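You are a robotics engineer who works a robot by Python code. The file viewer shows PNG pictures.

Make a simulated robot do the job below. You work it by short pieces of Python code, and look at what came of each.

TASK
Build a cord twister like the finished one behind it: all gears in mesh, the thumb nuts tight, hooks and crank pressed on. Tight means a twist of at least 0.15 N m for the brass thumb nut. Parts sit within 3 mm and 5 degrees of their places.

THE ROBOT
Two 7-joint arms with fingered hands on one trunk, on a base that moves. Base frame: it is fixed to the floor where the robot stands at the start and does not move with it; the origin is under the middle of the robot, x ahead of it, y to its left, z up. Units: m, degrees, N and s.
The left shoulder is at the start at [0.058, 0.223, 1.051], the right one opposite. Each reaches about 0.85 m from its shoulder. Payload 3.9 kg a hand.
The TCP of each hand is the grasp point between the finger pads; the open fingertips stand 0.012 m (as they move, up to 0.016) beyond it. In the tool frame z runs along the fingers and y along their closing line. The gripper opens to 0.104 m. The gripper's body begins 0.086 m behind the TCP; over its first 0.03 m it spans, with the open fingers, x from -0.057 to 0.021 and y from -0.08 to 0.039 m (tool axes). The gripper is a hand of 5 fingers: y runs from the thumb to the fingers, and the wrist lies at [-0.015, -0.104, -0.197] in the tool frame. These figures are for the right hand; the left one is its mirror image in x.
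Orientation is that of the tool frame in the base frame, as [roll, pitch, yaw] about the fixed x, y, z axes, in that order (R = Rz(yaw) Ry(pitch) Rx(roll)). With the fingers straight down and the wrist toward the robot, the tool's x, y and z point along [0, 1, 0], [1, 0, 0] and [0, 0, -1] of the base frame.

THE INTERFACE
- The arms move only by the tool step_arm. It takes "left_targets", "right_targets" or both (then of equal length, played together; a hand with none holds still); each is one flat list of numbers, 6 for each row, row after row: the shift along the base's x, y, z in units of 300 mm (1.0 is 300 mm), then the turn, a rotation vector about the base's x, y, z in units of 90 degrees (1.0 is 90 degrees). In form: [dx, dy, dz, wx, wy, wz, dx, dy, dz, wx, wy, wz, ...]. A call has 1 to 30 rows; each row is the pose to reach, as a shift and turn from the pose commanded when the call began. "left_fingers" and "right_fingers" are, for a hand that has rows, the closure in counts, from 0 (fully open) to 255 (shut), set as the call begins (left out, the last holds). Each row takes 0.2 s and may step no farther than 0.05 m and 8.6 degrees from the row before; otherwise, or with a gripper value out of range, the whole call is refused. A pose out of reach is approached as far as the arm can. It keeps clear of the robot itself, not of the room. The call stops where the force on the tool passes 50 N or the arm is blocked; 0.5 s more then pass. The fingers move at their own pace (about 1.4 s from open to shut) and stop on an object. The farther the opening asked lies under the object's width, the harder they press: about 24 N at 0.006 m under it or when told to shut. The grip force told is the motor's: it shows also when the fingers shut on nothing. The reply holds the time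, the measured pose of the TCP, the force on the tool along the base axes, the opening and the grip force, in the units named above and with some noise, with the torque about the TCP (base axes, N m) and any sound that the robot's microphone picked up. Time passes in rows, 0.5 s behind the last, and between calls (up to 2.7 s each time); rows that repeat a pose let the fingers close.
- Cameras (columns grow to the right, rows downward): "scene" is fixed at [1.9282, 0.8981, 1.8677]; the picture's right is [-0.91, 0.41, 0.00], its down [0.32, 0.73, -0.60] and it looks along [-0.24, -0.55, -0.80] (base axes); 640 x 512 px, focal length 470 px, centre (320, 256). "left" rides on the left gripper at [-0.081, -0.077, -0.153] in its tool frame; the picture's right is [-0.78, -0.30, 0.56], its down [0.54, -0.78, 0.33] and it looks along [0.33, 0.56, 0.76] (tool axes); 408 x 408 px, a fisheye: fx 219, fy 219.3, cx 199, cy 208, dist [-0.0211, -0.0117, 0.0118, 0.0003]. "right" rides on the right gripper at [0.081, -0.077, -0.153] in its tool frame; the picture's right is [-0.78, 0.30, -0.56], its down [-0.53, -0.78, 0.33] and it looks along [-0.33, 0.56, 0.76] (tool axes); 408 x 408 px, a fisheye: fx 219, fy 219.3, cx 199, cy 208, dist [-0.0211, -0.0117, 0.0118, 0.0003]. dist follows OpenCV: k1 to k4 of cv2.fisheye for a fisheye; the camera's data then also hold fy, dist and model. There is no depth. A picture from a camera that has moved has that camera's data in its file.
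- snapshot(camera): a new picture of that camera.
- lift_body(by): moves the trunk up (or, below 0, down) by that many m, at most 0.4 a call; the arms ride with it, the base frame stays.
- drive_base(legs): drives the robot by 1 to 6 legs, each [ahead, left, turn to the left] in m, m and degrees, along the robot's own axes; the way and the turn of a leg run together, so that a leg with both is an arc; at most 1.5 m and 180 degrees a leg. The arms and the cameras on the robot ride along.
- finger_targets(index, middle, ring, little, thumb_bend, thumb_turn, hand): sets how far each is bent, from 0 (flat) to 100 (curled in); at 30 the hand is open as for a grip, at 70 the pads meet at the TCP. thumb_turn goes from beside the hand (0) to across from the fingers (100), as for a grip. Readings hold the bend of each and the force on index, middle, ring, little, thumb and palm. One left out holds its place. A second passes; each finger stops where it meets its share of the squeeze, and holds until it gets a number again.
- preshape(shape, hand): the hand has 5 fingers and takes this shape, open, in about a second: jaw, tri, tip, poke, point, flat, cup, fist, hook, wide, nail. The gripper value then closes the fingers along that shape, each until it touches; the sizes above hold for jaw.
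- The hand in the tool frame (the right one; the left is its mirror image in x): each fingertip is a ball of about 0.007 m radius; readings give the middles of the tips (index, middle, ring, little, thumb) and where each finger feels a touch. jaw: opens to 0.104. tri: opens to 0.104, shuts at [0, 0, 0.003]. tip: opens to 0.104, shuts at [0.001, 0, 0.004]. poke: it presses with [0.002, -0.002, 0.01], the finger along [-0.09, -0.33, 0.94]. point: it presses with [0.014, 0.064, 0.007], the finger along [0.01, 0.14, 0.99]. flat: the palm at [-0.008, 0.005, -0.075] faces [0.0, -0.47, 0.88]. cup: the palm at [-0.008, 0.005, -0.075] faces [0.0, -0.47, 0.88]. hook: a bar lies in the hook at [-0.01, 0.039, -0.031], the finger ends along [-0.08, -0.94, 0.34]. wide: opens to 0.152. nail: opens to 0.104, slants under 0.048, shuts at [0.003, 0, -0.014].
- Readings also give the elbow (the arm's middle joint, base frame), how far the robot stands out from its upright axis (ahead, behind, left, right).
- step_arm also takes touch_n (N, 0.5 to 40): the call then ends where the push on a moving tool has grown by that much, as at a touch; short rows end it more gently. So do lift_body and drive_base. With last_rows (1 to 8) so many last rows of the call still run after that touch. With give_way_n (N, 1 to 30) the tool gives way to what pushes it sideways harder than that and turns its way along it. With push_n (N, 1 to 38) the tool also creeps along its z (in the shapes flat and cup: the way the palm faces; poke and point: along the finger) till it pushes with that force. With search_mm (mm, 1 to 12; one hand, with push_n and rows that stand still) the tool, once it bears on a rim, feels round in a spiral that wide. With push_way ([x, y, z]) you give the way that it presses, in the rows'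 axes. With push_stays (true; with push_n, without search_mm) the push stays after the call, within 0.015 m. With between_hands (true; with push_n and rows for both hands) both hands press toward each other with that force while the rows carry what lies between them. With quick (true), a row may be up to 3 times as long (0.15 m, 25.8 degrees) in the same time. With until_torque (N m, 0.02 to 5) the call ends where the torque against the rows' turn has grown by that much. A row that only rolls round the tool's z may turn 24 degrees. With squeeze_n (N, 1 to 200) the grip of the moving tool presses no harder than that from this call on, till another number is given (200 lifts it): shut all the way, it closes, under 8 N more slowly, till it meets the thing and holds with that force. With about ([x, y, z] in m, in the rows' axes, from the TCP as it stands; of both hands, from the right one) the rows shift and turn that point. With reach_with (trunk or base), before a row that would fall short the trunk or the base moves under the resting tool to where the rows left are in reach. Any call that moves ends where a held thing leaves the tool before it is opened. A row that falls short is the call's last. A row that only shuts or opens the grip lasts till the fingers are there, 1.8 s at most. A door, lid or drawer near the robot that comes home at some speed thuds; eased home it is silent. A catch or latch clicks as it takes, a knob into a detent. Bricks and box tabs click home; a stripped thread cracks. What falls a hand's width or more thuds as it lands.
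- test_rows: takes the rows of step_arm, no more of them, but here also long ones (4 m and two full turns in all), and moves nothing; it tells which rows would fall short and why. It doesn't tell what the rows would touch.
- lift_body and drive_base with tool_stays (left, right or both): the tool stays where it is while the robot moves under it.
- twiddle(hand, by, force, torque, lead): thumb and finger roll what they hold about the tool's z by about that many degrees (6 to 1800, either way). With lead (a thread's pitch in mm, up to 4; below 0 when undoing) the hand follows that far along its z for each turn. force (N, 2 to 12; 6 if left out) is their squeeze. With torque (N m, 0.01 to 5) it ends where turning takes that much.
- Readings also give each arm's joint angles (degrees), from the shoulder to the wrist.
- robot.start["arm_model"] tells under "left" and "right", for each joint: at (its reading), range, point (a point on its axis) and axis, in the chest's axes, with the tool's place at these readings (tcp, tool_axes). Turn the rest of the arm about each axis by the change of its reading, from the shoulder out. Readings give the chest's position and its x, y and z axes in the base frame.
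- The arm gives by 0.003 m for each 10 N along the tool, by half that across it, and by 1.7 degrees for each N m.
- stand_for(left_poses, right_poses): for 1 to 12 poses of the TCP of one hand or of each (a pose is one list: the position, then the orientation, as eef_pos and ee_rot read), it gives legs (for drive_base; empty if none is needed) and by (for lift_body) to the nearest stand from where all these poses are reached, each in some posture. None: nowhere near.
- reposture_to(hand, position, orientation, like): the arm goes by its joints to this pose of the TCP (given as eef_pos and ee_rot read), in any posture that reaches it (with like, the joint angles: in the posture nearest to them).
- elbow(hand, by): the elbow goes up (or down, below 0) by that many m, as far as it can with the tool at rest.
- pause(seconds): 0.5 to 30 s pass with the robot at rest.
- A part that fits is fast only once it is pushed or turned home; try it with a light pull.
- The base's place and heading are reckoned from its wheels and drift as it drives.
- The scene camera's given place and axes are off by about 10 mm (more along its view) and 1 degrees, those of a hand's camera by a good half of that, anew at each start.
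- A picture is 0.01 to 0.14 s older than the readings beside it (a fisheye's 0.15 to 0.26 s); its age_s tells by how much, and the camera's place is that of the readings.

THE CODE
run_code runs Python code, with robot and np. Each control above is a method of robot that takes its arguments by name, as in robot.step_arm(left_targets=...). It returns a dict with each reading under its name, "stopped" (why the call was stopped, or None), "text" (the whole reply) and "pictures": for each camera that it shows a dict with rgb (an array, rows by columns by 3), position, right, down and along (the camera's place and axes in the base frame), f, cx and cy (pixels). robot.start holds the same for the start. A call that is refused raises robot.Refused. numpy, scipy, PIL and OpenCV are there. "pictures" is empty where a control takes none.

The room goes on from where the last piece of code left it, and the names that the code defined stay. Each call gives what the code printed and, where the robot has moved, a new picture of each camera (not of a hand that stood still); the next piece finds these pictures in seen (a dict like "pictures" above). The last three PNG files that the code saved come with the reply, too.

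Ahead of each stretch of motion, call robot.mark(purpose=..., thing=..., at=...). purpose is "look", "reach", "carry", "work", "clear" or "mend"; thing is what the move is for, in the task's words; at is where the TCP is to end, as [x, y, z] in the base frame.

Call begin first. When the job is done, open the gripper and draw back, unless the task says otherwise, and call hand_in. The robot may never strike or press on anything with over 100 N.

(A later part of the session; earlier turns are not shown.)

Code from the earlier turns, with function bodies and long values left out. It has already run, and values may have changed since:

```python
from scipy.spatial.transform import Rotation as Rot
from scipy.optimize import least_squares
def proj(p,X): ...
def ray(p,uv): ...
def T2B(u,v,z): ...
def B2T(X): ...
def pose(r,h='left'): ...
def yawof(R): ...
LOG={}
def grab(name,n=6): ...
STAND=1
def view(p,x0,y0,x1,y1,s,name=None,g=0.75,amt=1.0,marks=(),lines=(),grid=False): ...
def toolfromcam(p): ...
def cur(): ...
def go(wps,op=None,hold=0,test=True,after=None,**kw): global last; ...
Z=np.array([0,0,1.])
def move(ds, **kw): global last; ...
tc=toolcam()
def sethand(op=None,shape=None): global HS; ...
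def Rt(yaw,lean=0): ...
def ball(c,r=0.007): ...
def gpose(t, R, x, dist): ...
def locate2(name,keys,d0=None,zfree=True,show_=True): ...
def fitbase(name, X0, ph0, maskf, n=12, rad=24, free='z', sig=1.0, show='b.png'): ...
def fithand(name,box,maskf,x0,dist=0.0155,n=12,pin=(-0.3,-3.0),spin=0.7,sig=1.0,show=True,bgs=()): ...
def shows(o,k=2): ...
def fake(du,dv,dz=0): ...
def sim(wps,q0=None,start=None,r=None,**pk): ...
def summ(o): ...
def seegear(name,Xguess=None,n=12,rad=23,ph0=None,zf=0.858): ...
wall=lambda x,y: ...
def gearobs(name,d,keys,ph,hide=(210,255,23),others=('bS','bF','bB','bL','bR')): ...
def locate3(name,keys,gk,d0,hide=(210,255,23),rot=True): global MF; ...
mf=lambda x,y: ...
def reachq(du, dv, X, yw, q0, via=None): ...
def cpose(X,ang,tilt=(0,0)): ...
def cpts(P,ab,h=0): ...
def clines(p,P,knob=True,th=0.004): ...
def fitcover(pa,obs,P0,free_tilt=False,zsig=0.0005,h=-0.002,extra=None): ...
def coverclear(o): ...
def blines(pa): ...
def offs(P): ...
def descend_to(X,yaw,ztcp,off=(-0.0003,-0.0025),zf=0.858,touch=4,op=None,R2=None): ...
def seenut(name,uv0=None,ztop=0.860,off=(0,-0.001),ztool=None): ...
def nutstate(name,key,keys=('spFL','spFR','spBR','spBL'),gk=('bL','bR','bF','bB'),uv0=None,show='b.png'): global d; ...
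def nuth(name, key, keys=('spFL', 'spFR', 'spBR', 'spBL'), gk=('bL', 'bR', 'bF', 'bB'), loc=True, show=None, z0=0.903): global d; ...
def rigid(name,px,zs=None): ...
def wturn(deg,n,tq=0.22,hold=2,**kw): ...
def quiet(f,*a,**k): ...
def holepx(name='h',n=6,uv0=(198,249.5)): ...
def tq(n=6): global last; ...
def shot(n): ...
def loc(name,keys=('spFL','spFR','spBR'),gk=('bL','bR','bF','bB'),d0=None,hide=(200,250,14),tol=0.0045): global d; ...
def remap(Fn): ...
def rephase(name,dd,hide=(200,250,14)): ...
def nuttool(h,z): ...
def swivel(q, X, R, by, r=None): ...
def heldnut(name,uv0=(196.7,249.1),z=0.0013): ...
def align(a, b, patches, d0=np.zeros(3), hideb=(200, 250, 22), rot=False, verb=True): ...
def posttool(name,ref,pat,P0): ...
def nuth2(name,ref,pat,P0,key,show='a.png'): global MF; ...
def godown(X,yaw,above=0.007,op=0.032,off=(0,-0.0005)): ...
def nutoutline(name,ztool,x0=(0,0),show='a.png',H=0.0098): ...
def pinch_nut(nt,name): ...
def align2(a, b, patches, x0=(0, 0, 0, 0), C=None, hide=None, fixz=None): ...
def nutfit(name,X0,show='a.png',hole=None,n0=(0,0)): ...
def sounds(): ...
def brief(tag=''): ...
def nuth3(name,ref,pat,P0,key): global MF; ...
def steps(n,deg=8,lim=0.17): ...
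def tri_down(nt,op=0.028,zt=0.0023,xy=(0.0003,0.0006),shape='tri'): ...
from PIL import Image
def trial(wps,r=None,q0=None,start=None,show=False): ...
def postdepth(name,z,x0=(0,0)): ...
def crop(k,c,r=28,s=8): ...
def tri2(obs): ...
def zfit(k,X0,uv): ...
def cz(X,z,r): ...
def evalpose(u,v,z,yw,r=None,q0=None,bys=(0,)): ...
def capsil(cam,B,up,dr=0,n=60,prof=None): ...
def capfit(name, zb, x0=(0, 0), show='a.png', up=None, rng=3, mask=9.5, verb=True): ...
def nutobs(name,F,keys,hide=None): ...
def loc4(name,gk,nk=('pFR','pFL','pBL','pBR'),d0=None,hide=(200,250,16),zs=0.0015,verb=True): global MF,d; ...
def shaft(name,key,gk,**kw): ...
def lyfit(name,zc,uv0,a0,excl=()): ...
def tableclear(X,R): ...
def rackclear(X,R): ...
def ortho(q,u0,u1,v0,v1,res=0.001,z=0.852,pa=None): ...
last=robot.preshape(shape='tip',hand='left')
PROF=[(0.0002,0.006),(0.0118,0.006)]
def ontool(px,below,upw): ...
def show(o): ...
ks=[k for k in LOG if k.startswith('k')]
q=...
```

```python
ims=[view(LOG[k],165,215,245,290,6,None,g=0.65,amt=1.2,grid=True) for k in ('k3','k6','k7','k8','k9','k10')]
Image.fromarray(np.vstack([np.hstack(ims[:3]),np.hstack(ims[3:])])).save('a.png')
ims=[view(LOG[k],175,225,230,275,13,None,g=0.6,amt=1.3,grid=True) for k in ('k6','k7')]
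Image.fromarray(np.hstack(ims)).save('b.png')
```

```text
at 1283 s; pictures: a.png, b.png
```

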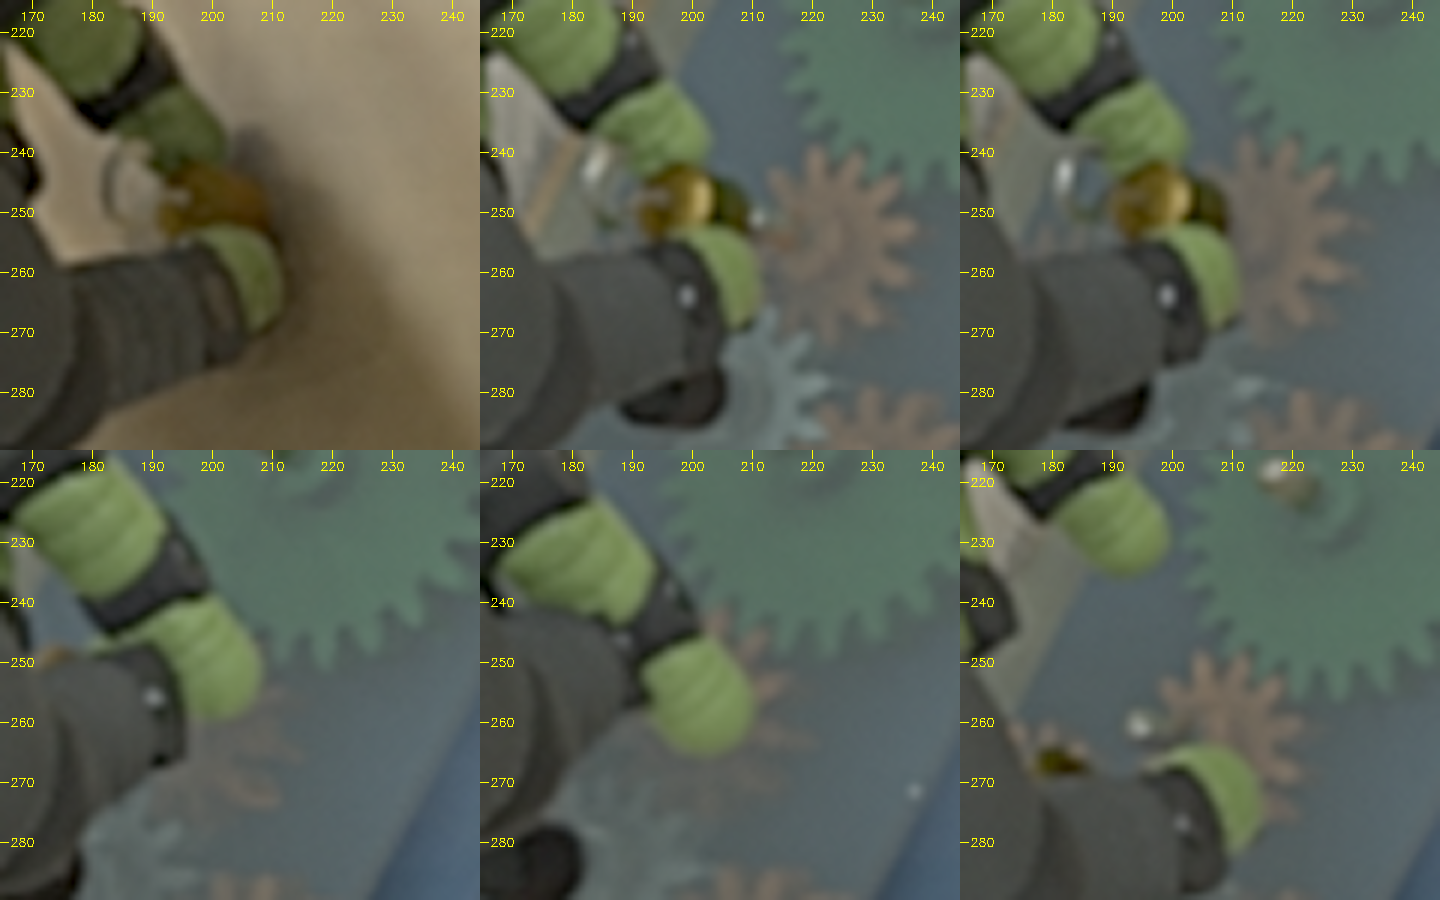

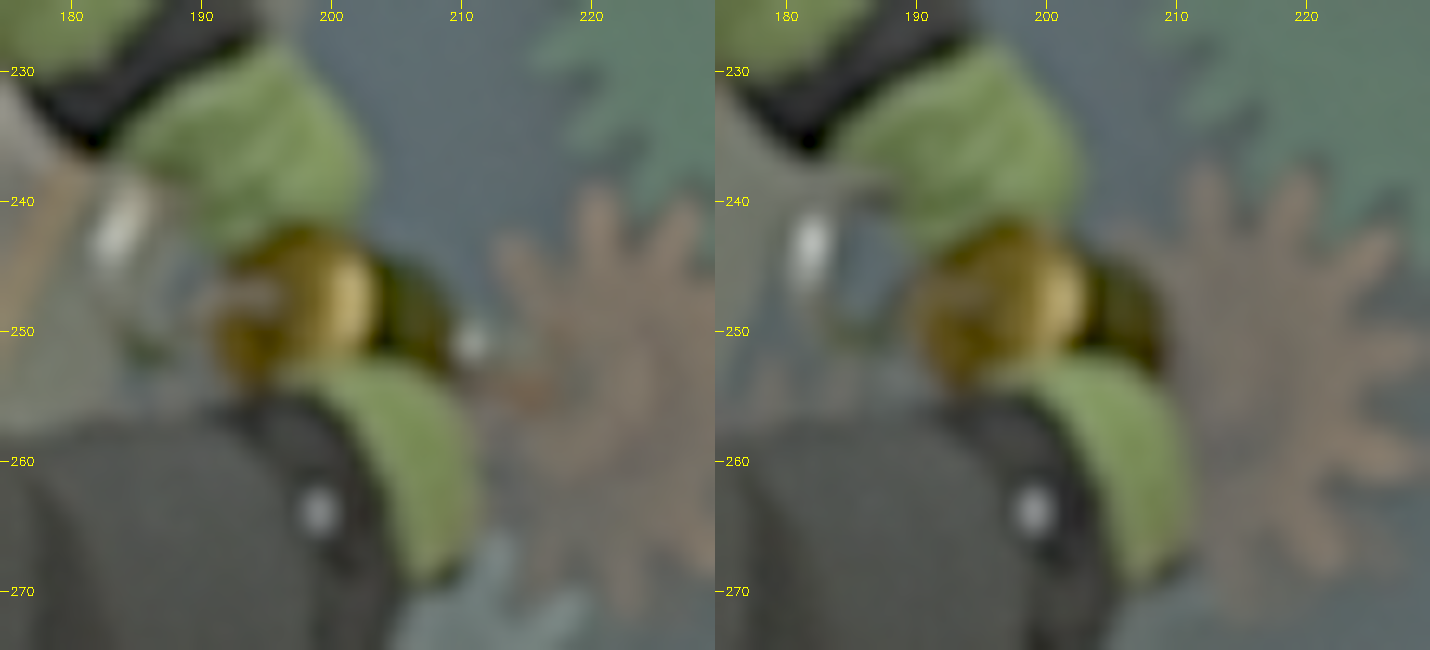

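```python
q=LOG['k36']; upw=q['R'].T@Z; print('up in tool',upw.round(3))
for zb in (0.0105,0.0115,0.0125):
    b=ontool((209.2,251.3),zb,upw); top=[(h,proj(tc,b+upw*h).round(1)) for h in (0.012,0.030,0.032,0.034)]
    print(zb,np.round(b*1e3,1),np.round(B2T(q['tcp']+q['R']@b),4),top)
X=capfit('k36',0.0118,x0=ontool((209.2,251.3),0.0118,upw)[:2]*1e3,rng=3,mask=6,show='a.png')
view(q,168,238,218,268,22,'b.png',g=0.6,amt=1.2,grid=True,marks=[proj(tc,X+upw*h) for h in (0,0.012,0.02,0.025,0.03,0.032,0.034)]+list(capsil(tc,X,upw)[::2]))
print(np.round(B2T(q['tcp']+q['R']@X),4))
```

```text
up in tool [ 0.786  0.004 -0.618]
0.0105 [-7.7 -5.2  7.2] [1.1888 0.4729 0.8517] [(0.012, array([195.6, 254.8])), (0.03, array([174.8, 259.8])), (0.032, array([172.4, 260.3])), (0.034, array([170.1, 260.9]))]
0.0115 [-5.7 -3.4 11.3] [1.1906 0.4774 0.8507] [(0.012, array([196. , 254.7])), (0.03, array([175.7, 259.6])), (0.032, array([173.4, 260.1])), (0.034, array([171.1, 260.7]))]
0.0125 [-3.8 -1.5 15.4] [1.1924 0.4819 0.8497] [(0.012, array([196.3, 254.6])), (0.03, array([176.5, 259.4])), (0.032, array([174.3, 259.9])), (0.034, array([172.1, 260.4]))]
k36 cap bottom in tool [-4.3 -1.6 13.6] score 0.106 n 60
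[1.1912 0.4805 0.8504]
at 1283 s; pictures: a.png, b.png
```

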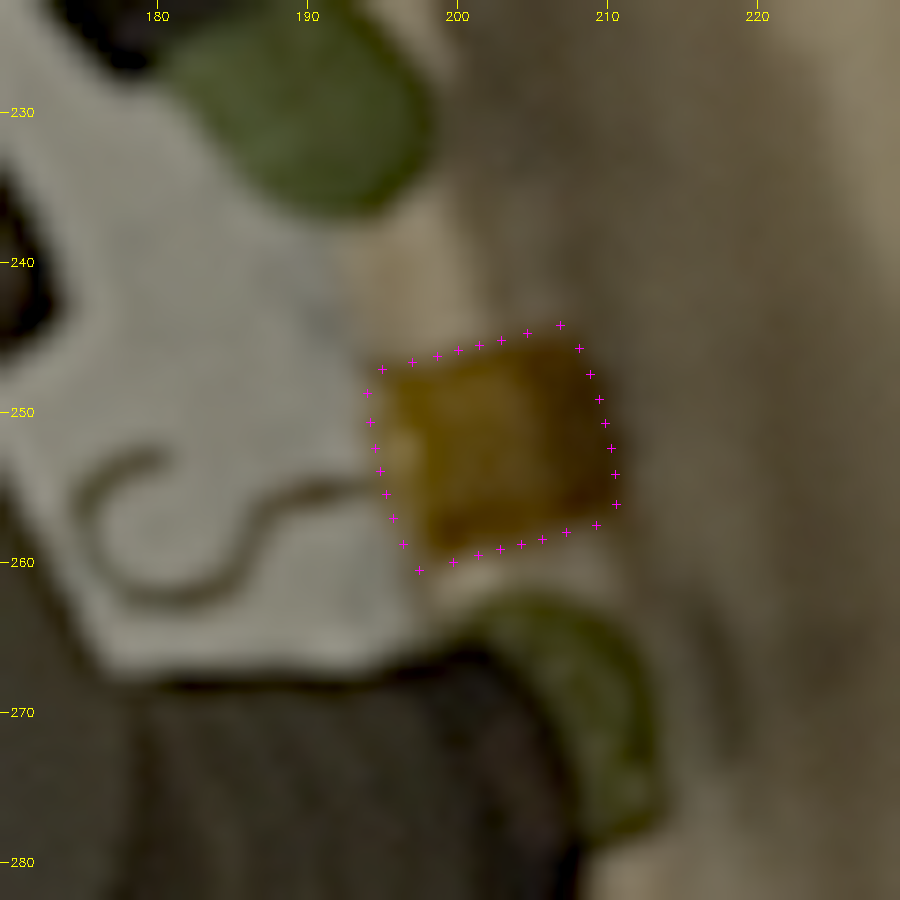

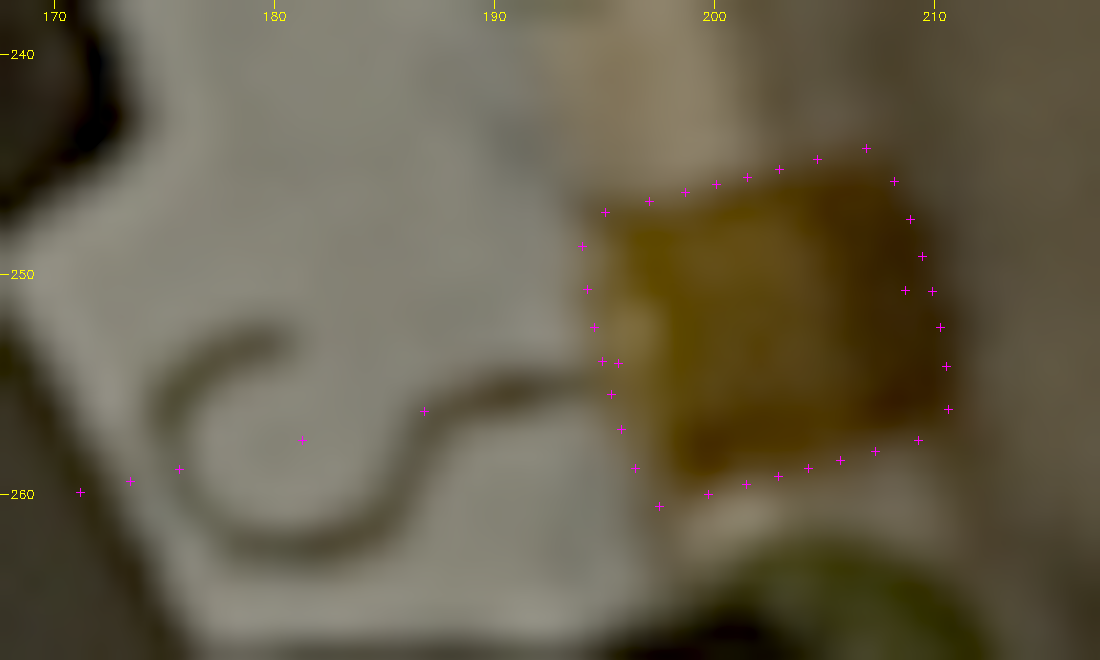

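```python
t,R=cur(); tr=pose(last)[0]; off=t-tr
Xh=T2B(1.191,0.479,0.85)+off*[1,1,0]
tg=Xh.copy(); tg[2]=0.869
W=[((t+tg)/2+Z*0.003,Rt(-45,28)),(tg,Rt(-45,0))]
print(summ(sim(W)))
robot.mark(purpose='mend',thing='hook',at=[float(x) for x in tg])
go(W,hold=1); brief()
q=grab('k37',8); zb=q['tcp'][2]-0.85; X=capfit('k37',zb,rng=6); print(zb,np.round(B2T(q['tcp']+q['R']@X),4))
```

```text
sign 59 wall 23 self 284 err 0.000 lim 24 endq [  77   83 -117   80  127  -17  -41]
t 1286.1 stopped None | tcp [1.192  0.4775 0.8687] yaw -44.9 tilt 0.36 elbow [1.381 0.198 1.259] q [76.4, 84.0, -115.7, 81.6, 123.1, -16.4, -37.9] clear sign 128 wall 23 chest z 1.2779
   F(u,v,z) [-0.7  0.6  0. ] M [0.0, 0.0, 0.0] open 0.0237 grip 0.2 ff [0.0, 0.0, 0.1, 0.1, 0.1, 0.0] bend [59.0, 93.0, 95.0, 96.0, 61.0, 100.0]
    ["left joints allow a turn about the tool's z of: [0.0, 0.0]"]
   cam tcp [1.1929 0.4756 0.8682] yaw -44.8 z axis [ 0.0026  0.0031 -1.    ]
 t 1286.1 None tcp [1.192  0.4775 0.8687] yaw -44.9 M [0.0, 0.0, 0.0] Ftool [-0.   0.9  0. ]  ff [0.0, 0.0, 0.1] idx [-0.1 20.2  4.2] mid [  8.   -3.2 -46.5] th [  0.4 -21.2   3. ] 
k37 cap bottom in tool [-0.5  0.5 18.7] score 0.125 n 60
0.01870000000000005 [1.1913 0.4776 0.85  ]
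at 1286 s; pictures: scene, left, a.png
```

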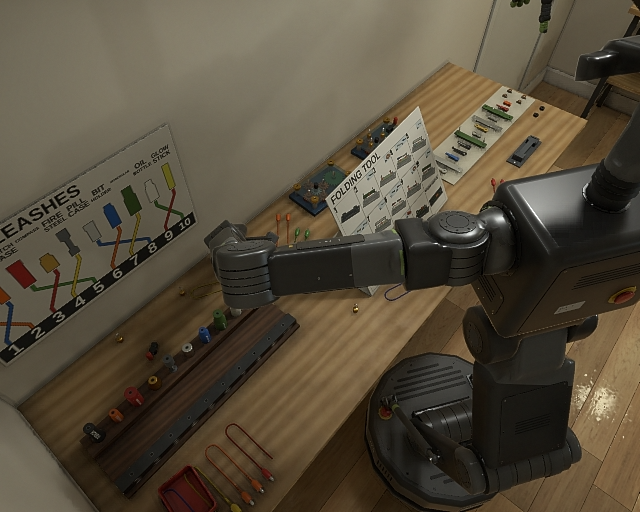

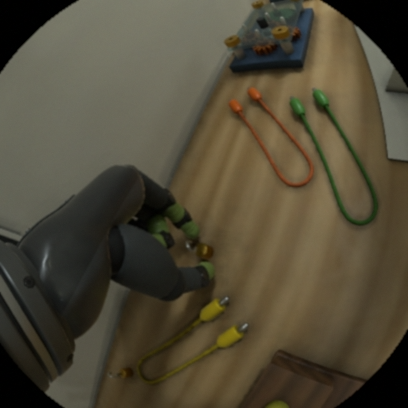

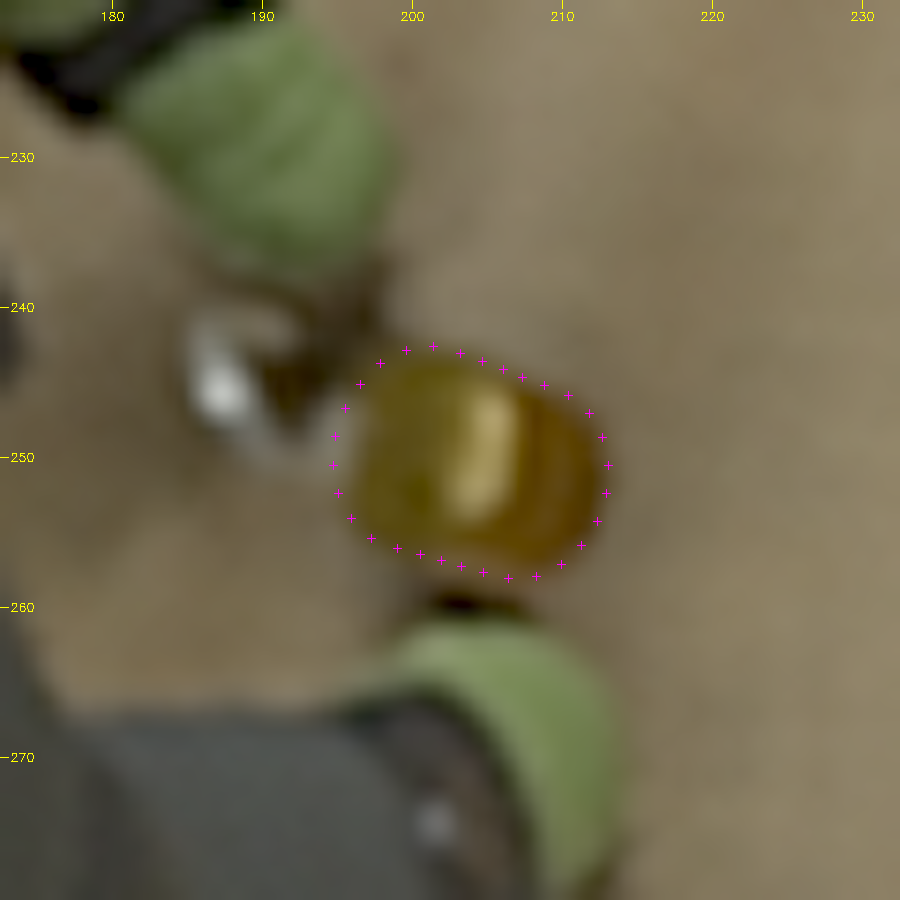

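```python
t,R=cur(); dl=R@np.array([-0.0002,0.0005,0])-Z*0.0045
move([dl*0.6,dl,dl]); brief()
q=grab('k38',8); zb=q['tcp'][2]-0.8505; X=capfit('k38',zb,rng=3); print(zb)
```

```text
t 1287.1 stopped None | tcp [1.1901 0.4775 0.8656] yaw -44.9 tilt 0.36 elbow [1.382 0.203 1.256] q [75.4, 83.4, -115.4, 81.0, 124.7, -15.8, -39.3] clear sign 127 wall 23 chest z 1.2779
   F(u,v,z) [ 0.3 -0.9  0. ] M [-0.01, 0.01, -0.02] open 0.0237 grip 0.0 ff [0.0, 0.0, 0.0, 0.1, 0.0, 0.0] bend [59.0, 93.0, 95.0, 96.0, 61.0, 100.0]
    ["left joints allow a turn about the tool's z of: [0.0, 0.0]"]
   cam tcp [1.1919 0.4769 0.8646] dz read -3.1
 t 1287.1 None tcp [1.1901 0.4775 0.8656] yaw -44.9 M [-0.01, 0.01, -0.02] Ftool [-0.4 -0.9 -0. ]  ff [0.0, 0.0, 0.0] idx [-0.1 20.2  4.2] mid [  8.   -3.2 -46.5] th [  0.4 -21.2   3. ] 
k38 cap bottom in tool [ 2.2  0.9 15.1] score 0.111 n 60
0.015100000000000002
at 1287 s; pictures: scene, left, a.png
```

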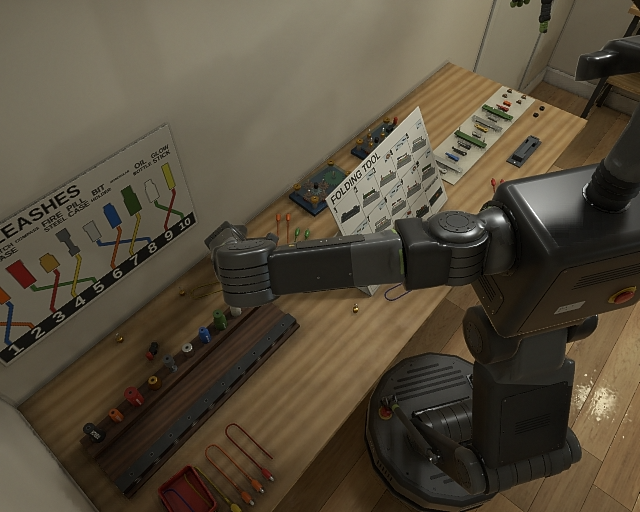

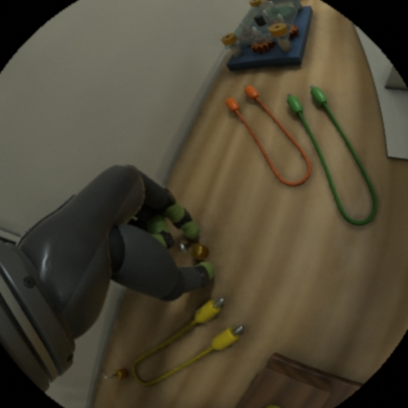

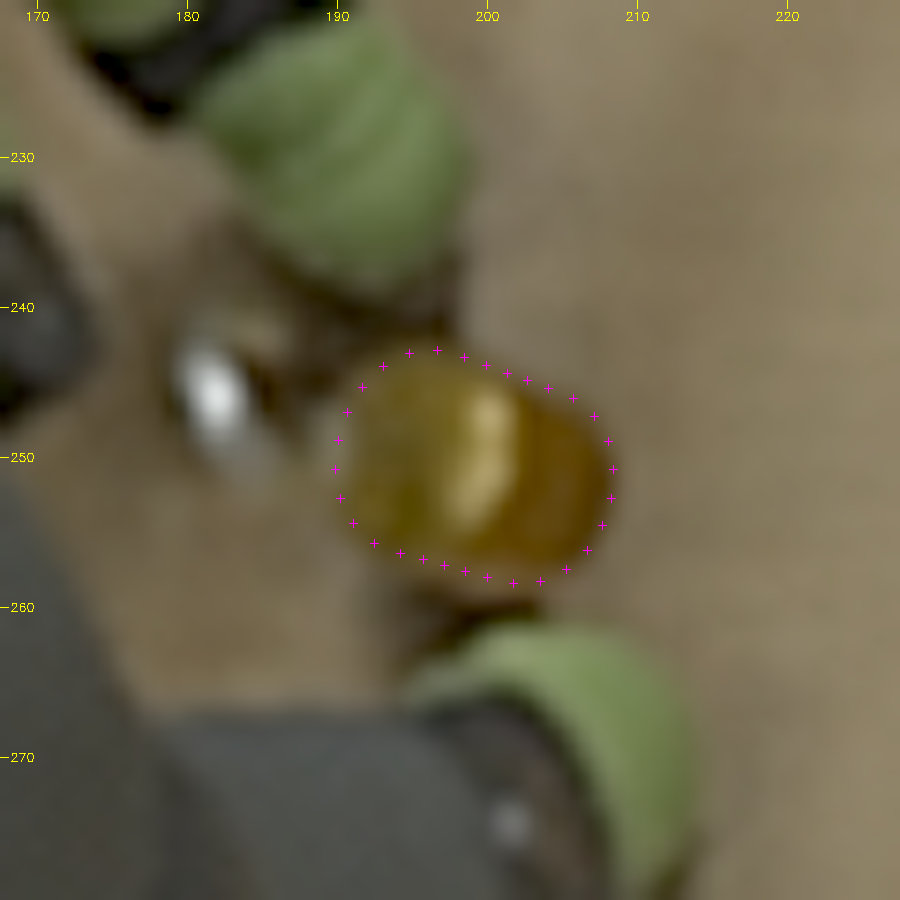

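```python
from scipy.ndimage import gaussian_filter, map_coordinates
def flow(ka,kb,zb,x0=(0,0,0),rot=True,zplane=0.0):
    # motion of the tool from picture ka to kb (in ka's tool frame), from the table plane lying zb under the TCP
    qa,qb=LOG[ka],LOG[kb]; upw=qa['R'].T@Z
    f=lambda q:(lambda g:gaussian_filter(g,1.0)-gaussian_filter(g,6))(np.log(q['rgbf'].mean(2)+8))
    A,B=f(qa),f(qb); yy,xx=np.mgrid[10:400:2,10:400:2]; px=np.c_[xx.ravel(),yy.ravel()].astype(float)
    px=px[np.hypot(px[:,0]-199,px[:,1]-208)<195]
    rr=np.array([ray(tc,p) for p in px]); p_=np.array(tc['position']); s=(-zb-p_@upw)/(rr@upw); P=p_+rr*s[:,None]
    Tt=np.array([B2T(qa['tcp']+qa['R']@p) for p in P])
    m=(s>0)&(s<0.4)&(Tt[:,1]<0.545)&(Tt[:,1]>0.30)&(Tt[:,0]>0.97)&~((Tt[:,0]>1.22)&(Tt[:,1]<0.42))&((px[:,0]>222)|(px[:,1]<190)&(px[:,0]>185)|(px[:,1]>305)&(px[:,0]>110))
    P=P[m]; px=px[m]; a=map_coordinates(A,px.T[::-1],order=1); w0=Rot.from_matrix(qa['R'].T@qb['R']).as_rotvec()
    def res(x):
        Rr=Rot.from_rotvec(w0+x[3:6]*1e-3).as_matrix(); uv=proj(tc,(P-x[:3]*1e-3)@Rr); return np.r_[(map_coordinates(B,uv.T[::-1],order=1)-a)/0.02,x[3:6]/(1.0 if rot else 0.01)]
    s=least_squares(res,np.r_[x0,0,0,0],loss='soft_l1',diff_step=None,x_scale=1.0,jac='3-point'); return s.x,m.sum(),np.std(s.fun)
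qa,qb=LOG['k37'],LOG['k38']; print('read',qa['R'].T@(qb['tcp']-qa['tcp'])*1e3)
for x0 in [(-1.3,1.3,3.1),(-2.3,0,4.5)]: print(flow('k37','k38',0.0182,x0))
```

```text
read [-1.4008  1.2865  3.0972]
(array([-2.0643,  0.6037,  5.1874,  1.4017,  0.4248,  0.1415]), np.int64(12618), np.float64(0.8753517421734817))
(array([-2.064 ,  0.6043,  5.1875,  1.4198,  0.4188,  0.1472]), np.int64(12618), np.float64(0.8753490569585449))
at 1287 s; pictures: none, as the robot has not moved
```

```python
t,R=cur(); dl=R@np.array([0.0018,0.0006,0])
move([dl,dl]); brief()
q=grab('k39',8); fl=flow('k38','k39',0.0137,(1.8,0.6,0)); print(fl); zb=0.0137-fl[0][2]*1e-3; X=capfit('k39',zb,rng=3); print(zb,q['tcp'][2]-0.8505)
```

```text
t 1287.6 stopped None | tcp [1.1928 0.4797 0.8657] yaw -44.9 tilt 0.36 elbow [1.377 0.205 1.254] q [75.0, 83.3, -115.0, 80.4, 125.8, -16.2, -40.3] clear sign 130 wall 21 chest z 1.2779
   F(u,v,z) [0.3 0.1 1. ] M [0.0, -0.01, 0.0] open 0.0237 grip 0.0 ff [0.1, 0.0, 0.0, 0.0, 0.0, 0.0] bend [59.0, 93.0, 95.0, 96.0, 61.0, 100.0]
    ["left joints allow a turn about the tool's z of: [0.0, 0.0]"]
   cam tcp [1.1934 0.4782 0.8643] dz read 0.1
 t 1287.6 None tcp [1.1928 0.4797 0.8657] yaw -44.9 M [0.0, -0.01, 0.0] Ftool [ 0.3 -0.1 -1. ]  ff [0.1, 0.0, 0.0] idx [-0.1 20.2  4.2] mid [  8.   -3.2 -46.5] th [  0.4 -21.2   3. ] 
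(array([ 1.4896,  0.1741, -0.429 , -0.5624, -0.5967,  0.1356]), np.int64(12838), np.float64(0.6903996538064099))
k39 cap bottom in tool [ 0.1 -0.1 14.1] score 0.112 n 60
0.01412903178697852 0.015199999999999991
at 1288 s; pictures: scene, a.png
```

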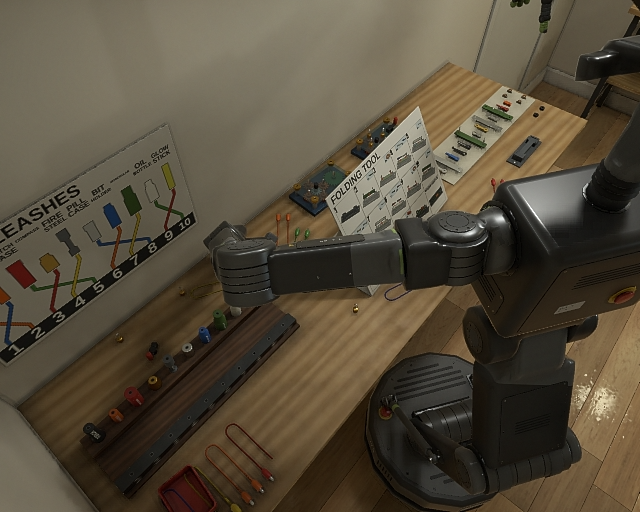

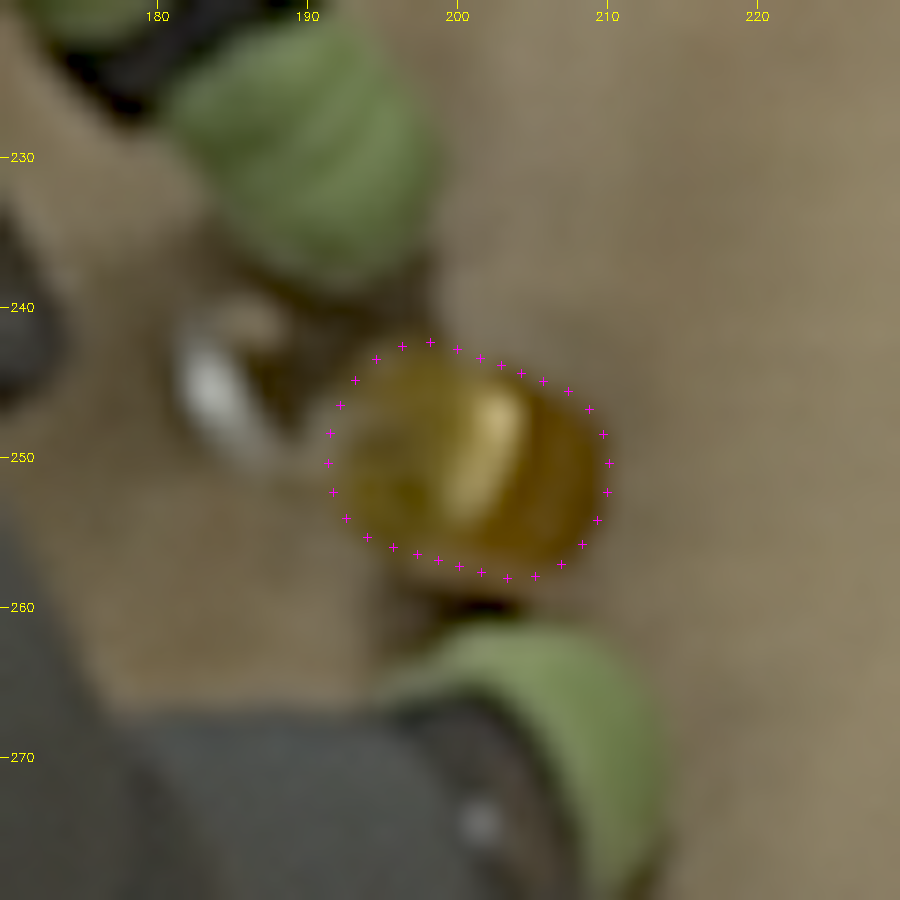

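```python
move([[0,0,-0.001]]); 
q=grab('k40',6); fl=flow('k39','k40',0.0141,(0,0,1)); print(fl); zb=0.0141-fl[0][2]*1e-3; X=capfit('k40',zb,rng=3,show=None); print(zb,q['tcp'][2]-0.8505)
if abs(X[0]+0.0004)<0.0012:
    move([[0,0,0]]*3,left_fingers=255,squeeze_n=5); brief()
    q=grab('k41',8); X=capfit('k41',zb,rng=3)
```

```text
t 1288.3 stopped None | tcp [1.1919 0.4798 0.865 ] yaw -44.9 tilt 0.36 elbow [1.381 0.202 1.255] q [74.8, 83.1, -114.8, 80.2, 126.2, -16.0, -40.7] clear sign 130 wall 21 chest z 1.2779
   F(u,v,z) [ 0.1 -0.7  0.4] M [0.0, 0.03, -0.01] open 0.0237 grip 0.0 ff [0.1, 0.0, 0.0, 0.0, 0.0, 0.0] bend [59.0, 93.0, 95.0, 96.0, 61.0, 100.0]
    ["left joints allow a turn about the tool's z of: [0.0, 0.0]"]
   cam tcp [1.1925 0.4784 0.8633] dz read -0.7
(array([ 1.228 ,  0.503 ,  0.9473,  0.0105,  0.1806, -0.6443]), np.int64(12791), np.float64(0.6761147739944009))
k40 cap bottom in tool [-1.3 -0.8 13.1] score 0.116 n 60
0.013152677017105692 0.014499999999999957
t 1289.8 stopped None | tcp [1.1926 0.4796 0.863 ] yaw -44.9 tilt 0.36 elbow [1.38  0.205 1.258] q [74.7, 83.1, -114.9, 80.3, 126.2, -15.9, -40.7] clear sign 131 wall 21 chest z 1.2779
   F(u,v,z) [-0.1 -0.   0.3] M [0.02, -0.01, 0.0] open 0.0052 grip 4.9 ff [5.2, 0.0, 0.1, 0.1, 5.1, 0.1] bend [66.0, 96.0, 99.0, 100.0, 68.0, 100.0]
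    ["left joints allow a turn about the tool's z of: [0.0, 0.0]", 'left_mean force: [0.09, -0.12, 0.07]', 'left_touch: [[0.0005, 0.0071, 0.0042], -, -, -, [0.0008, -0.0064, 0.0034]]']
   cam tcp [1.1924 0.4785 0.8626] dz read -2.0
 t 1289.8 None tcp [1.1926 0.4796 0.863 ] yaw -44.9 M [0.02, -0.01, 0.0] Ftool [-0.1  0.  -0.3] [ 0.1  0.1 -0.1] ff [5.2, 0.0, 5.1] idx [-0.8 10.5  4.2] mid [  9.4  -2.8 -52.2] th [  0.4 -11.6   3.4]  [[0.0005, 0.0071, 0.0042], -, -, -, [0.0008, -0.0064, 0.0034]]
k41 cap bottom in tool [ 1.6 -0.2 13.2] score 0.115 n 24
at 1290 s; pictures: scene, left, a.png
```

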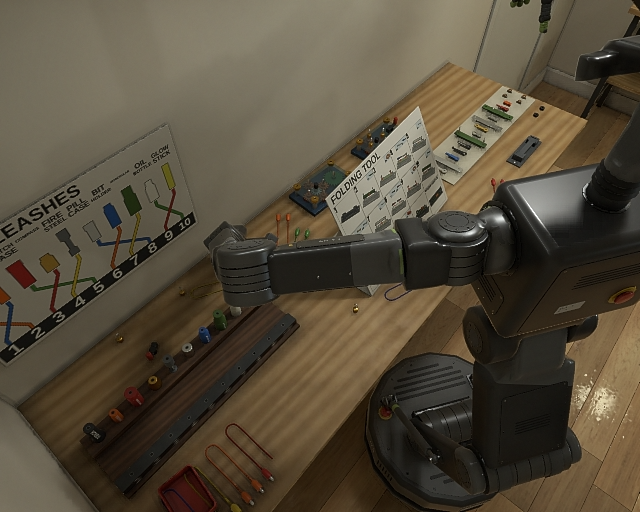

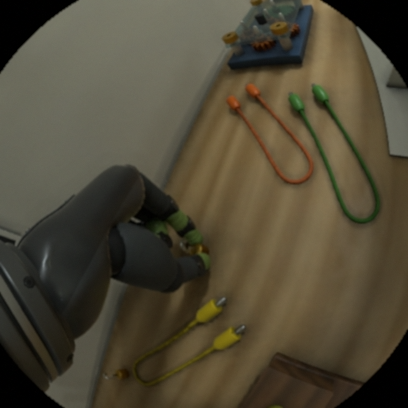

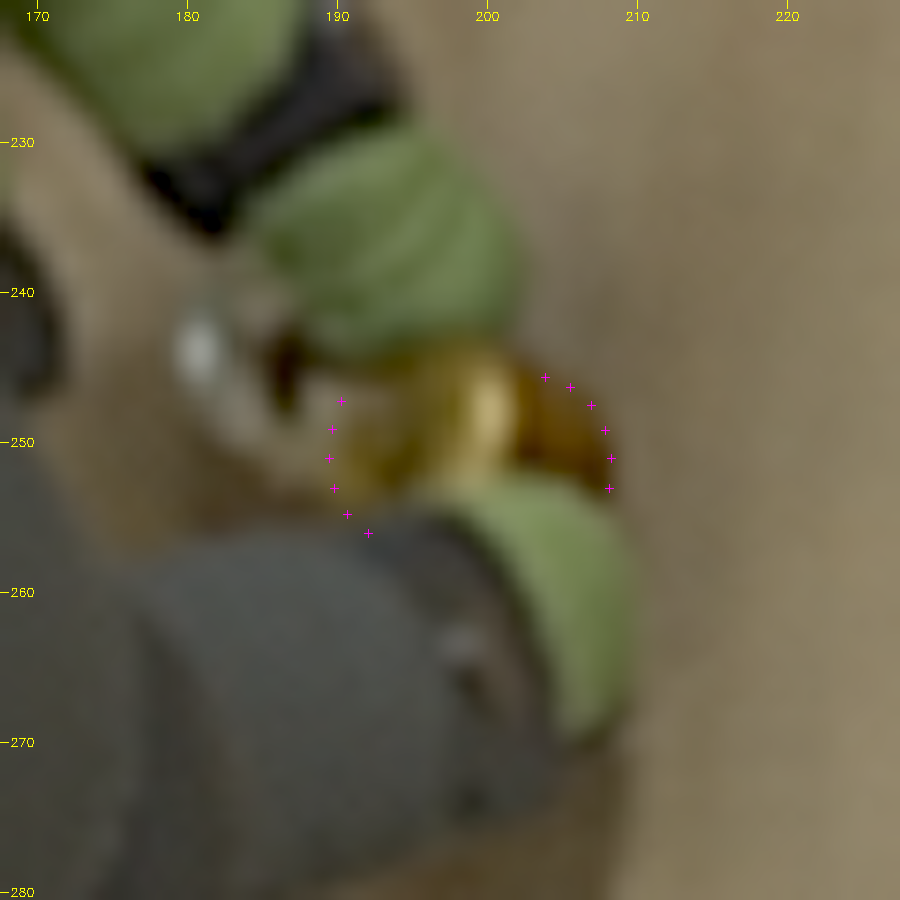

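```python
fl=flow('k40','k41',0.0132,(0,0,0)); print(fl)
for zb in (0.012,0.0125,0.013): capfit('k41',zb,rng=3,show=None); 
capfit('k4',0.012,rng=3,show=None); capfit('k3',0.012,rng=3,show=None)
ims=[view(LOG[k],175,228,220,273,16,None,g=0.6,amt=1.3,grid=True) for k in ('k3','k41')]
Image.fromarray(np.hstack(ims)).save('b.png')
```

```text
(array([-0.4787, -0.5972,  0.837 ,  0.0437,  0.2669, -0.3784]), np.int64(12839), np.float64(0.8257171159897772))
k41 cap bottom in tool [ 1.  -0.7 12. ] score 0.112 n 25
k41 cap bottom in tool [ 1.1 -0.5 12.5] score 0.115 n 25
k41 cap bottom in tool [ 1.5 -0.1 13. ] score 0.115 n 24
k4 cap bottom in tool [-0.6  0.2 12. ] score 0.133 n 26
k3 cap bottom in tool [-0.8  0.4 12. ] score 0.113 n 26
at 1290 s; pictures: b.png
```

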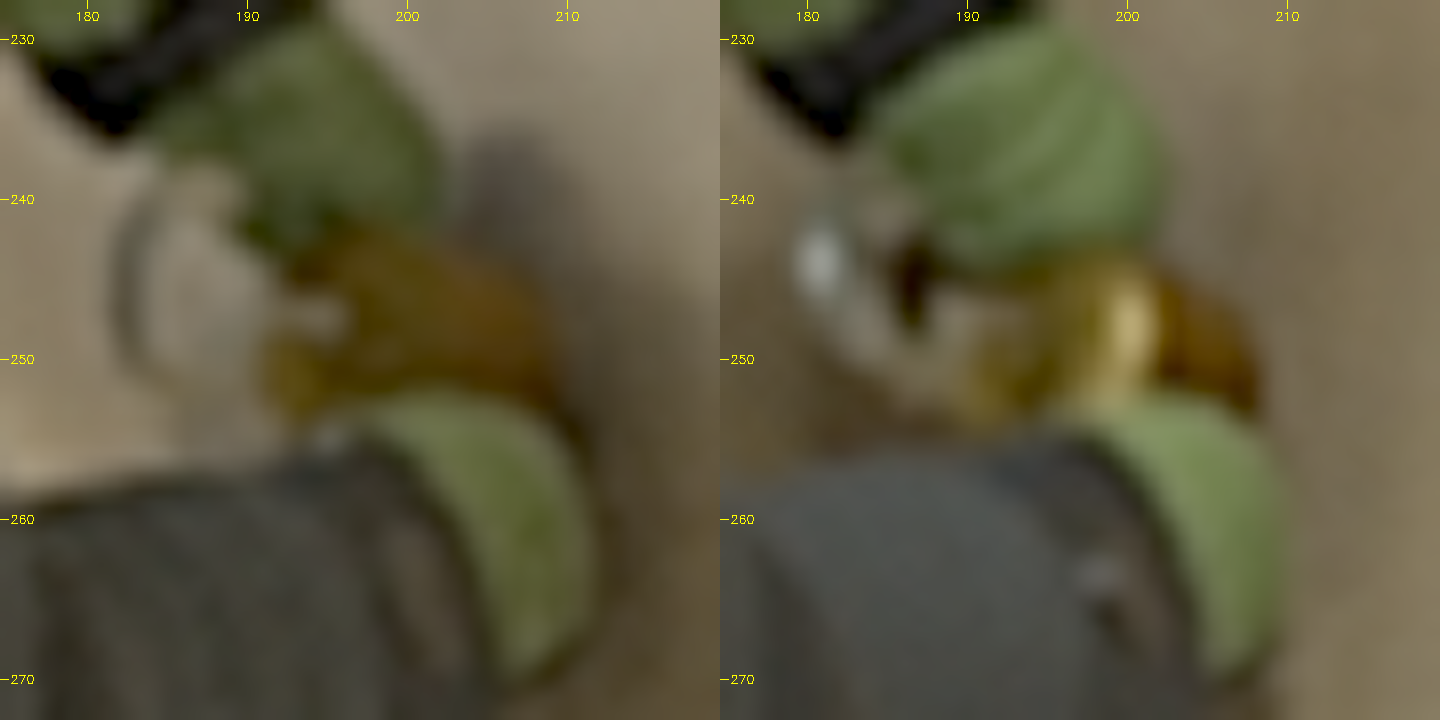

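```python
sethand(0.006)
W=[(T2B(1.185,0.477,0.92),Rt(-45)),(T2B(1.05,0.472,0.965),Rt(-42)),(T2B(0.90,0.473,0.965),Rt(-40)),(T2B(0.857,0.474,0.935),Rt(-40))]
o=sim(W); print(len(o),summ(o)); show(o)
```

```text
12 sign 29 wall 22 self 296 err 0.000 lim 31 endq [  85   47 -109   82   59  -38   51]
    [1.19  0.478 0.883] -45 [  79   85 -116   82  119  -18  -34] [1.39 0.2  1.26] [122.  22.] 357 0.0
    [1.178 0.477 0.913] -45 [  84   87 -115   87  107  -23  -23] [1.39 0.19 1.27] [102.  23.] 359 0.0
    [1.151 0.476 0.931] -44 [  87   86 -114   91   96  -26   -9] [1.39 0.19 1.27] [75. 25.] 355 0.0
    [1.117 0.474 0.943] -43 [  88   84 -113   93   85  -28    4] [1.38 0.2  1.27] [52. 26.] 345 0.0
    [1.082 0.473 0.954] -43 [  90   81 -113   96   78  -31   15] [1.37 0.22 1.27] [43. 28.] 339 0.0
    [1.047 0.472 0.963] -42 [  90   77 -112   97   72  -33   24] [1.35 0.23 1.27] [40. 29.] 335 0.0
    [1.01  0.472 0.965] -41 [  90   72 -111   96   68  -35   32] [1.33 0.25 1.27] [37. 29.] 327 0.0
    [0.974 0.473 0.965] -41 [  90   66 -111   95   65  -37   38] [1.3  0.26 1.27] [35. 29.] 320 0.0
    [0.937 0.473 0.965] -40 [  89   61 -110   92   63  -39   43] [1.27 0.28 1.27] [33. 29.] 314 0.0
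    [0.902 0.473 0.96 ] -40 [  88   55 -109   89   61  -40   47] [1.24 0.29 1.26] [30. 29.] 306 0.0
    [0.871 0.474 0.944] -40 [  86   49 -109   84   60  -39   50] [1.21 0.29 1.26] [29. 29.] 299 0.0
    [0.857 0.474 0.935] -40 [  85   47 -109   82   59  -38   51] [1.19 0.3  1.25] [31. 28.] 296 0.0
at 1290 s; pictures: none, as the robot has not moved
```

```python
robot.mark(purpose='carry',thing='hook',at=[float(x) for x in T2B(0.858,0.4748,0.905)])
go(W,step=0.035,hold=1); brief()
q=grab('k42',8); pt=shaft('k42','bR',('bF','bL')); X=capfit('k42',0.0125,x0=(1,-0.5),rng=2,show=None)
view(q,170,215,250,295,11,'a.png',g=0.65,amt=1.2,grid=True,marks=[proj(tc,pt)])
```

```text
t 1293.5 stopped None | tcp [0.8573 0.475  0.9371] yaw -40.3 tilt 0.10 elbow [1.196 0.295 1.253] q [85.6, 47.0, -109.7, 82.3, 59.6, -38.0, 50.4] clear sign 31 wall 27 chest z 1.2784
   F(u,v,z) [-0.3  0.3  0.3] M [0.0, -0.02, 0.03] open 0.0067 grip 5.5 ff [5.1, 0.0, 0.1, 0.1, 5.0, 0.1] bend [66.0, 99.0, 100.0, 100.0, 67.0, 100.0]
    ["left joints allow a turn about the tool's z of: [10.0, -120.0]", 'left_touch: [[-0.0002, 0.0072, 0.0034], -, -, -, [0.0012, -0.0062, 0.0026]]']
   cam tcp [0.8571 0.4747 0.9365] yaw -40.4 z axis [-0.0015  0.0006 -1.    ]
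 t 1293.5 None tcp [0.8573 0.475  0.9371] yaw -40.3 M [0.0, -0.02, 0.03] Ftool [-0.   0.4 -0.3]  ff [5.1, 0.0, 5.0] idx [-0.8 10.5  4.2] mid [  9.1  -2.6 -56.9] th [  0.4 -11.6   3.4]  [[-0.0002, 0.0072, 0.0034], -, -, -, [0.0012, -0.0062, 0.0026]]
fit xy [-0.4  -1.08 10.01] cost 92.1
fit xy [-0.79  0.3  10.89] cost 57.7
map shift [-6.88  6.98 -0.03] rot -0.93 {'pFR': [0.28, -0.12], 'pFL': [0.38, -0.4], 'pBR': [-0.07, 0.13], 'bF': [-1.01, 0.05], 'bL': [-0.13, 0.26]}
bR top in tool [ 2.  -0.8 35.1] px [214.7 256.9]
k42 cap bottom in tool [ 1.3 -0.6 12.5] score 0.169 n 27
at 1294 s; pictures: scene, left, a.png
```

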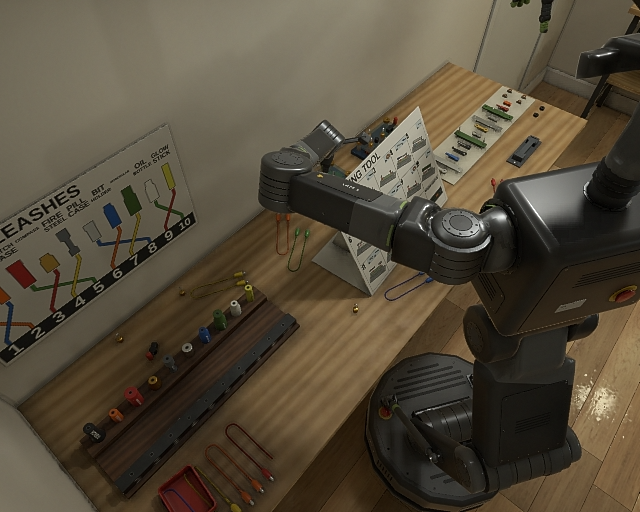

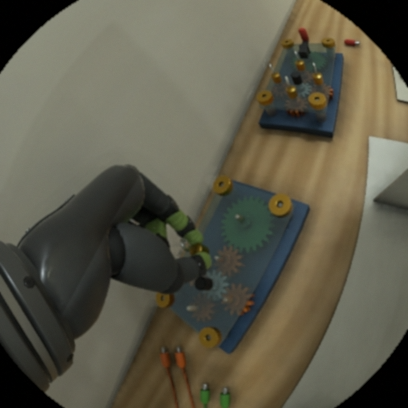

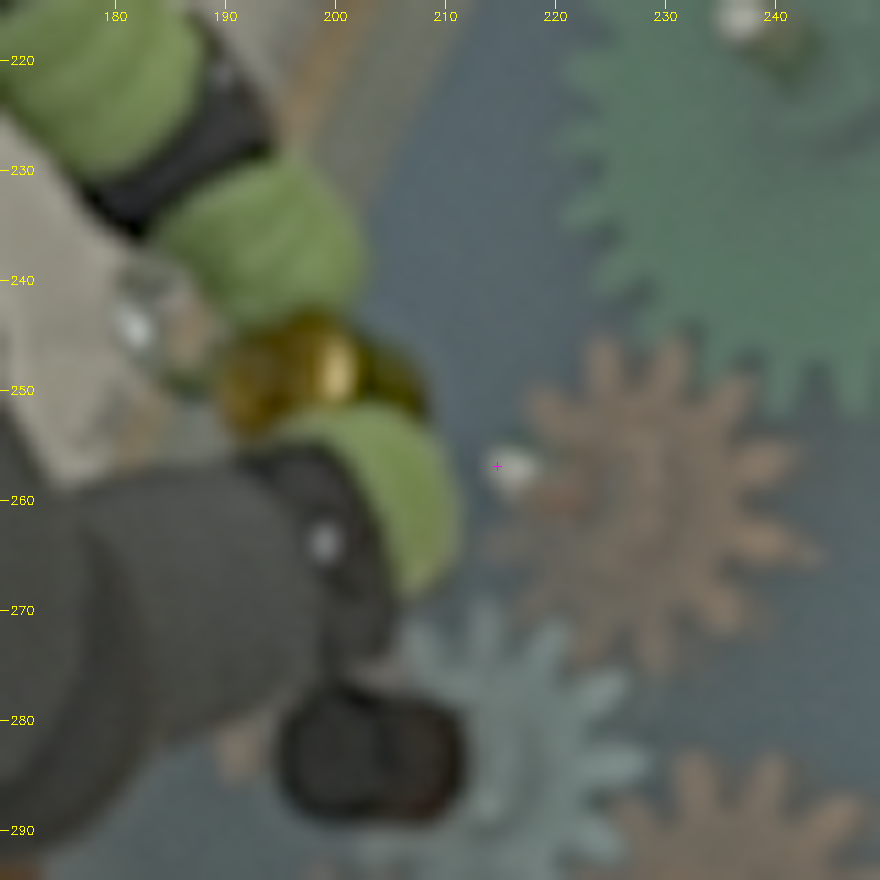

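```python
move([[0,0,-z_] for z_ in (0.007,0.014,0.018,0.018)]); brief()
q=grab('k43',8); pt=shaft('k43','bR',('bF','bL')); X=capfit('k43',0.0125,x0=(1,-0.5),rng=2,show=None)
view(q,175,220,245,290,13,'a.png',g=0.65,amt=1.2,grid=True,marks=[proj(tc,pt)])
```

```text
t 1294.5 stopped None | tcp [0.8571 0.4753 0.9202] yaw -40.3 tilt 0.10 elbow [1.191 0.295 1.241] q [83.3, 46.1, -109.5, 80.5, 58.0, -36.3, 51.2] clear sign 39 wall 27 chest z 1.2784
   F(u,v,z) [ 0.9  0.5 -0.1] M [-0.03, -0.02, 0.0] open 0.0067 grip 5.0 ff [5.2, 0.1, 0.0, 0.0, 5.0, 0.1] bend [66.0, 99.0, 100.0, 100.0, 67.0, 100.0]
    ["left joints allow a turn about the tool's z of: [10.0, -120.0]", 'left_touch: [[0.0006, 0.0072, 0.0044], -, -, -, [0.0006, -0.0051, 0.0034]]']
   cam tcp [0.8576 0.4743 0.9188] dz read -16.9
 t 1294.5 None tcp [0.8571 0.4753 0.9202] yaw -40.3 M [-0.03, -0.02, 0.0] Ftool [ 1.  -0.2  0.1]  ff [5.2, 0.1, 5.0] idx [-0.8 10.5  4.2] mid [  9.1  -2.6 -56.9] th [  0.4 -11.6   3.4]  [[0.0006, 0.0072, 0.0044], -, -, -, [0.0006, -0.0051, 0.0034]]
fit xy [-0.44 -0.77 10.15] cost 107.7
fit xy [-1.1   0.04 10.64] cost 30.5
map shift [-5.89  5.73  0.28] rot -0.78 {'pFR': [0.2, -0.14], 'pFL': [0.45, -0.11], 'pBL': [0.63, -0.73], 'pBR': [-0.21, 0.11], 'bF': [-0.75, 0.18], 'bL': [-0.35, 0.47]}
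bR top in tool [ 1.8 -1.8 17. ] px [205.3 254.7]
k43 cap bottom in tool [ 1.6 -0.2 12.5] score 0.165 n 25
at 1295 s; pictures: scene, left, a.png
```

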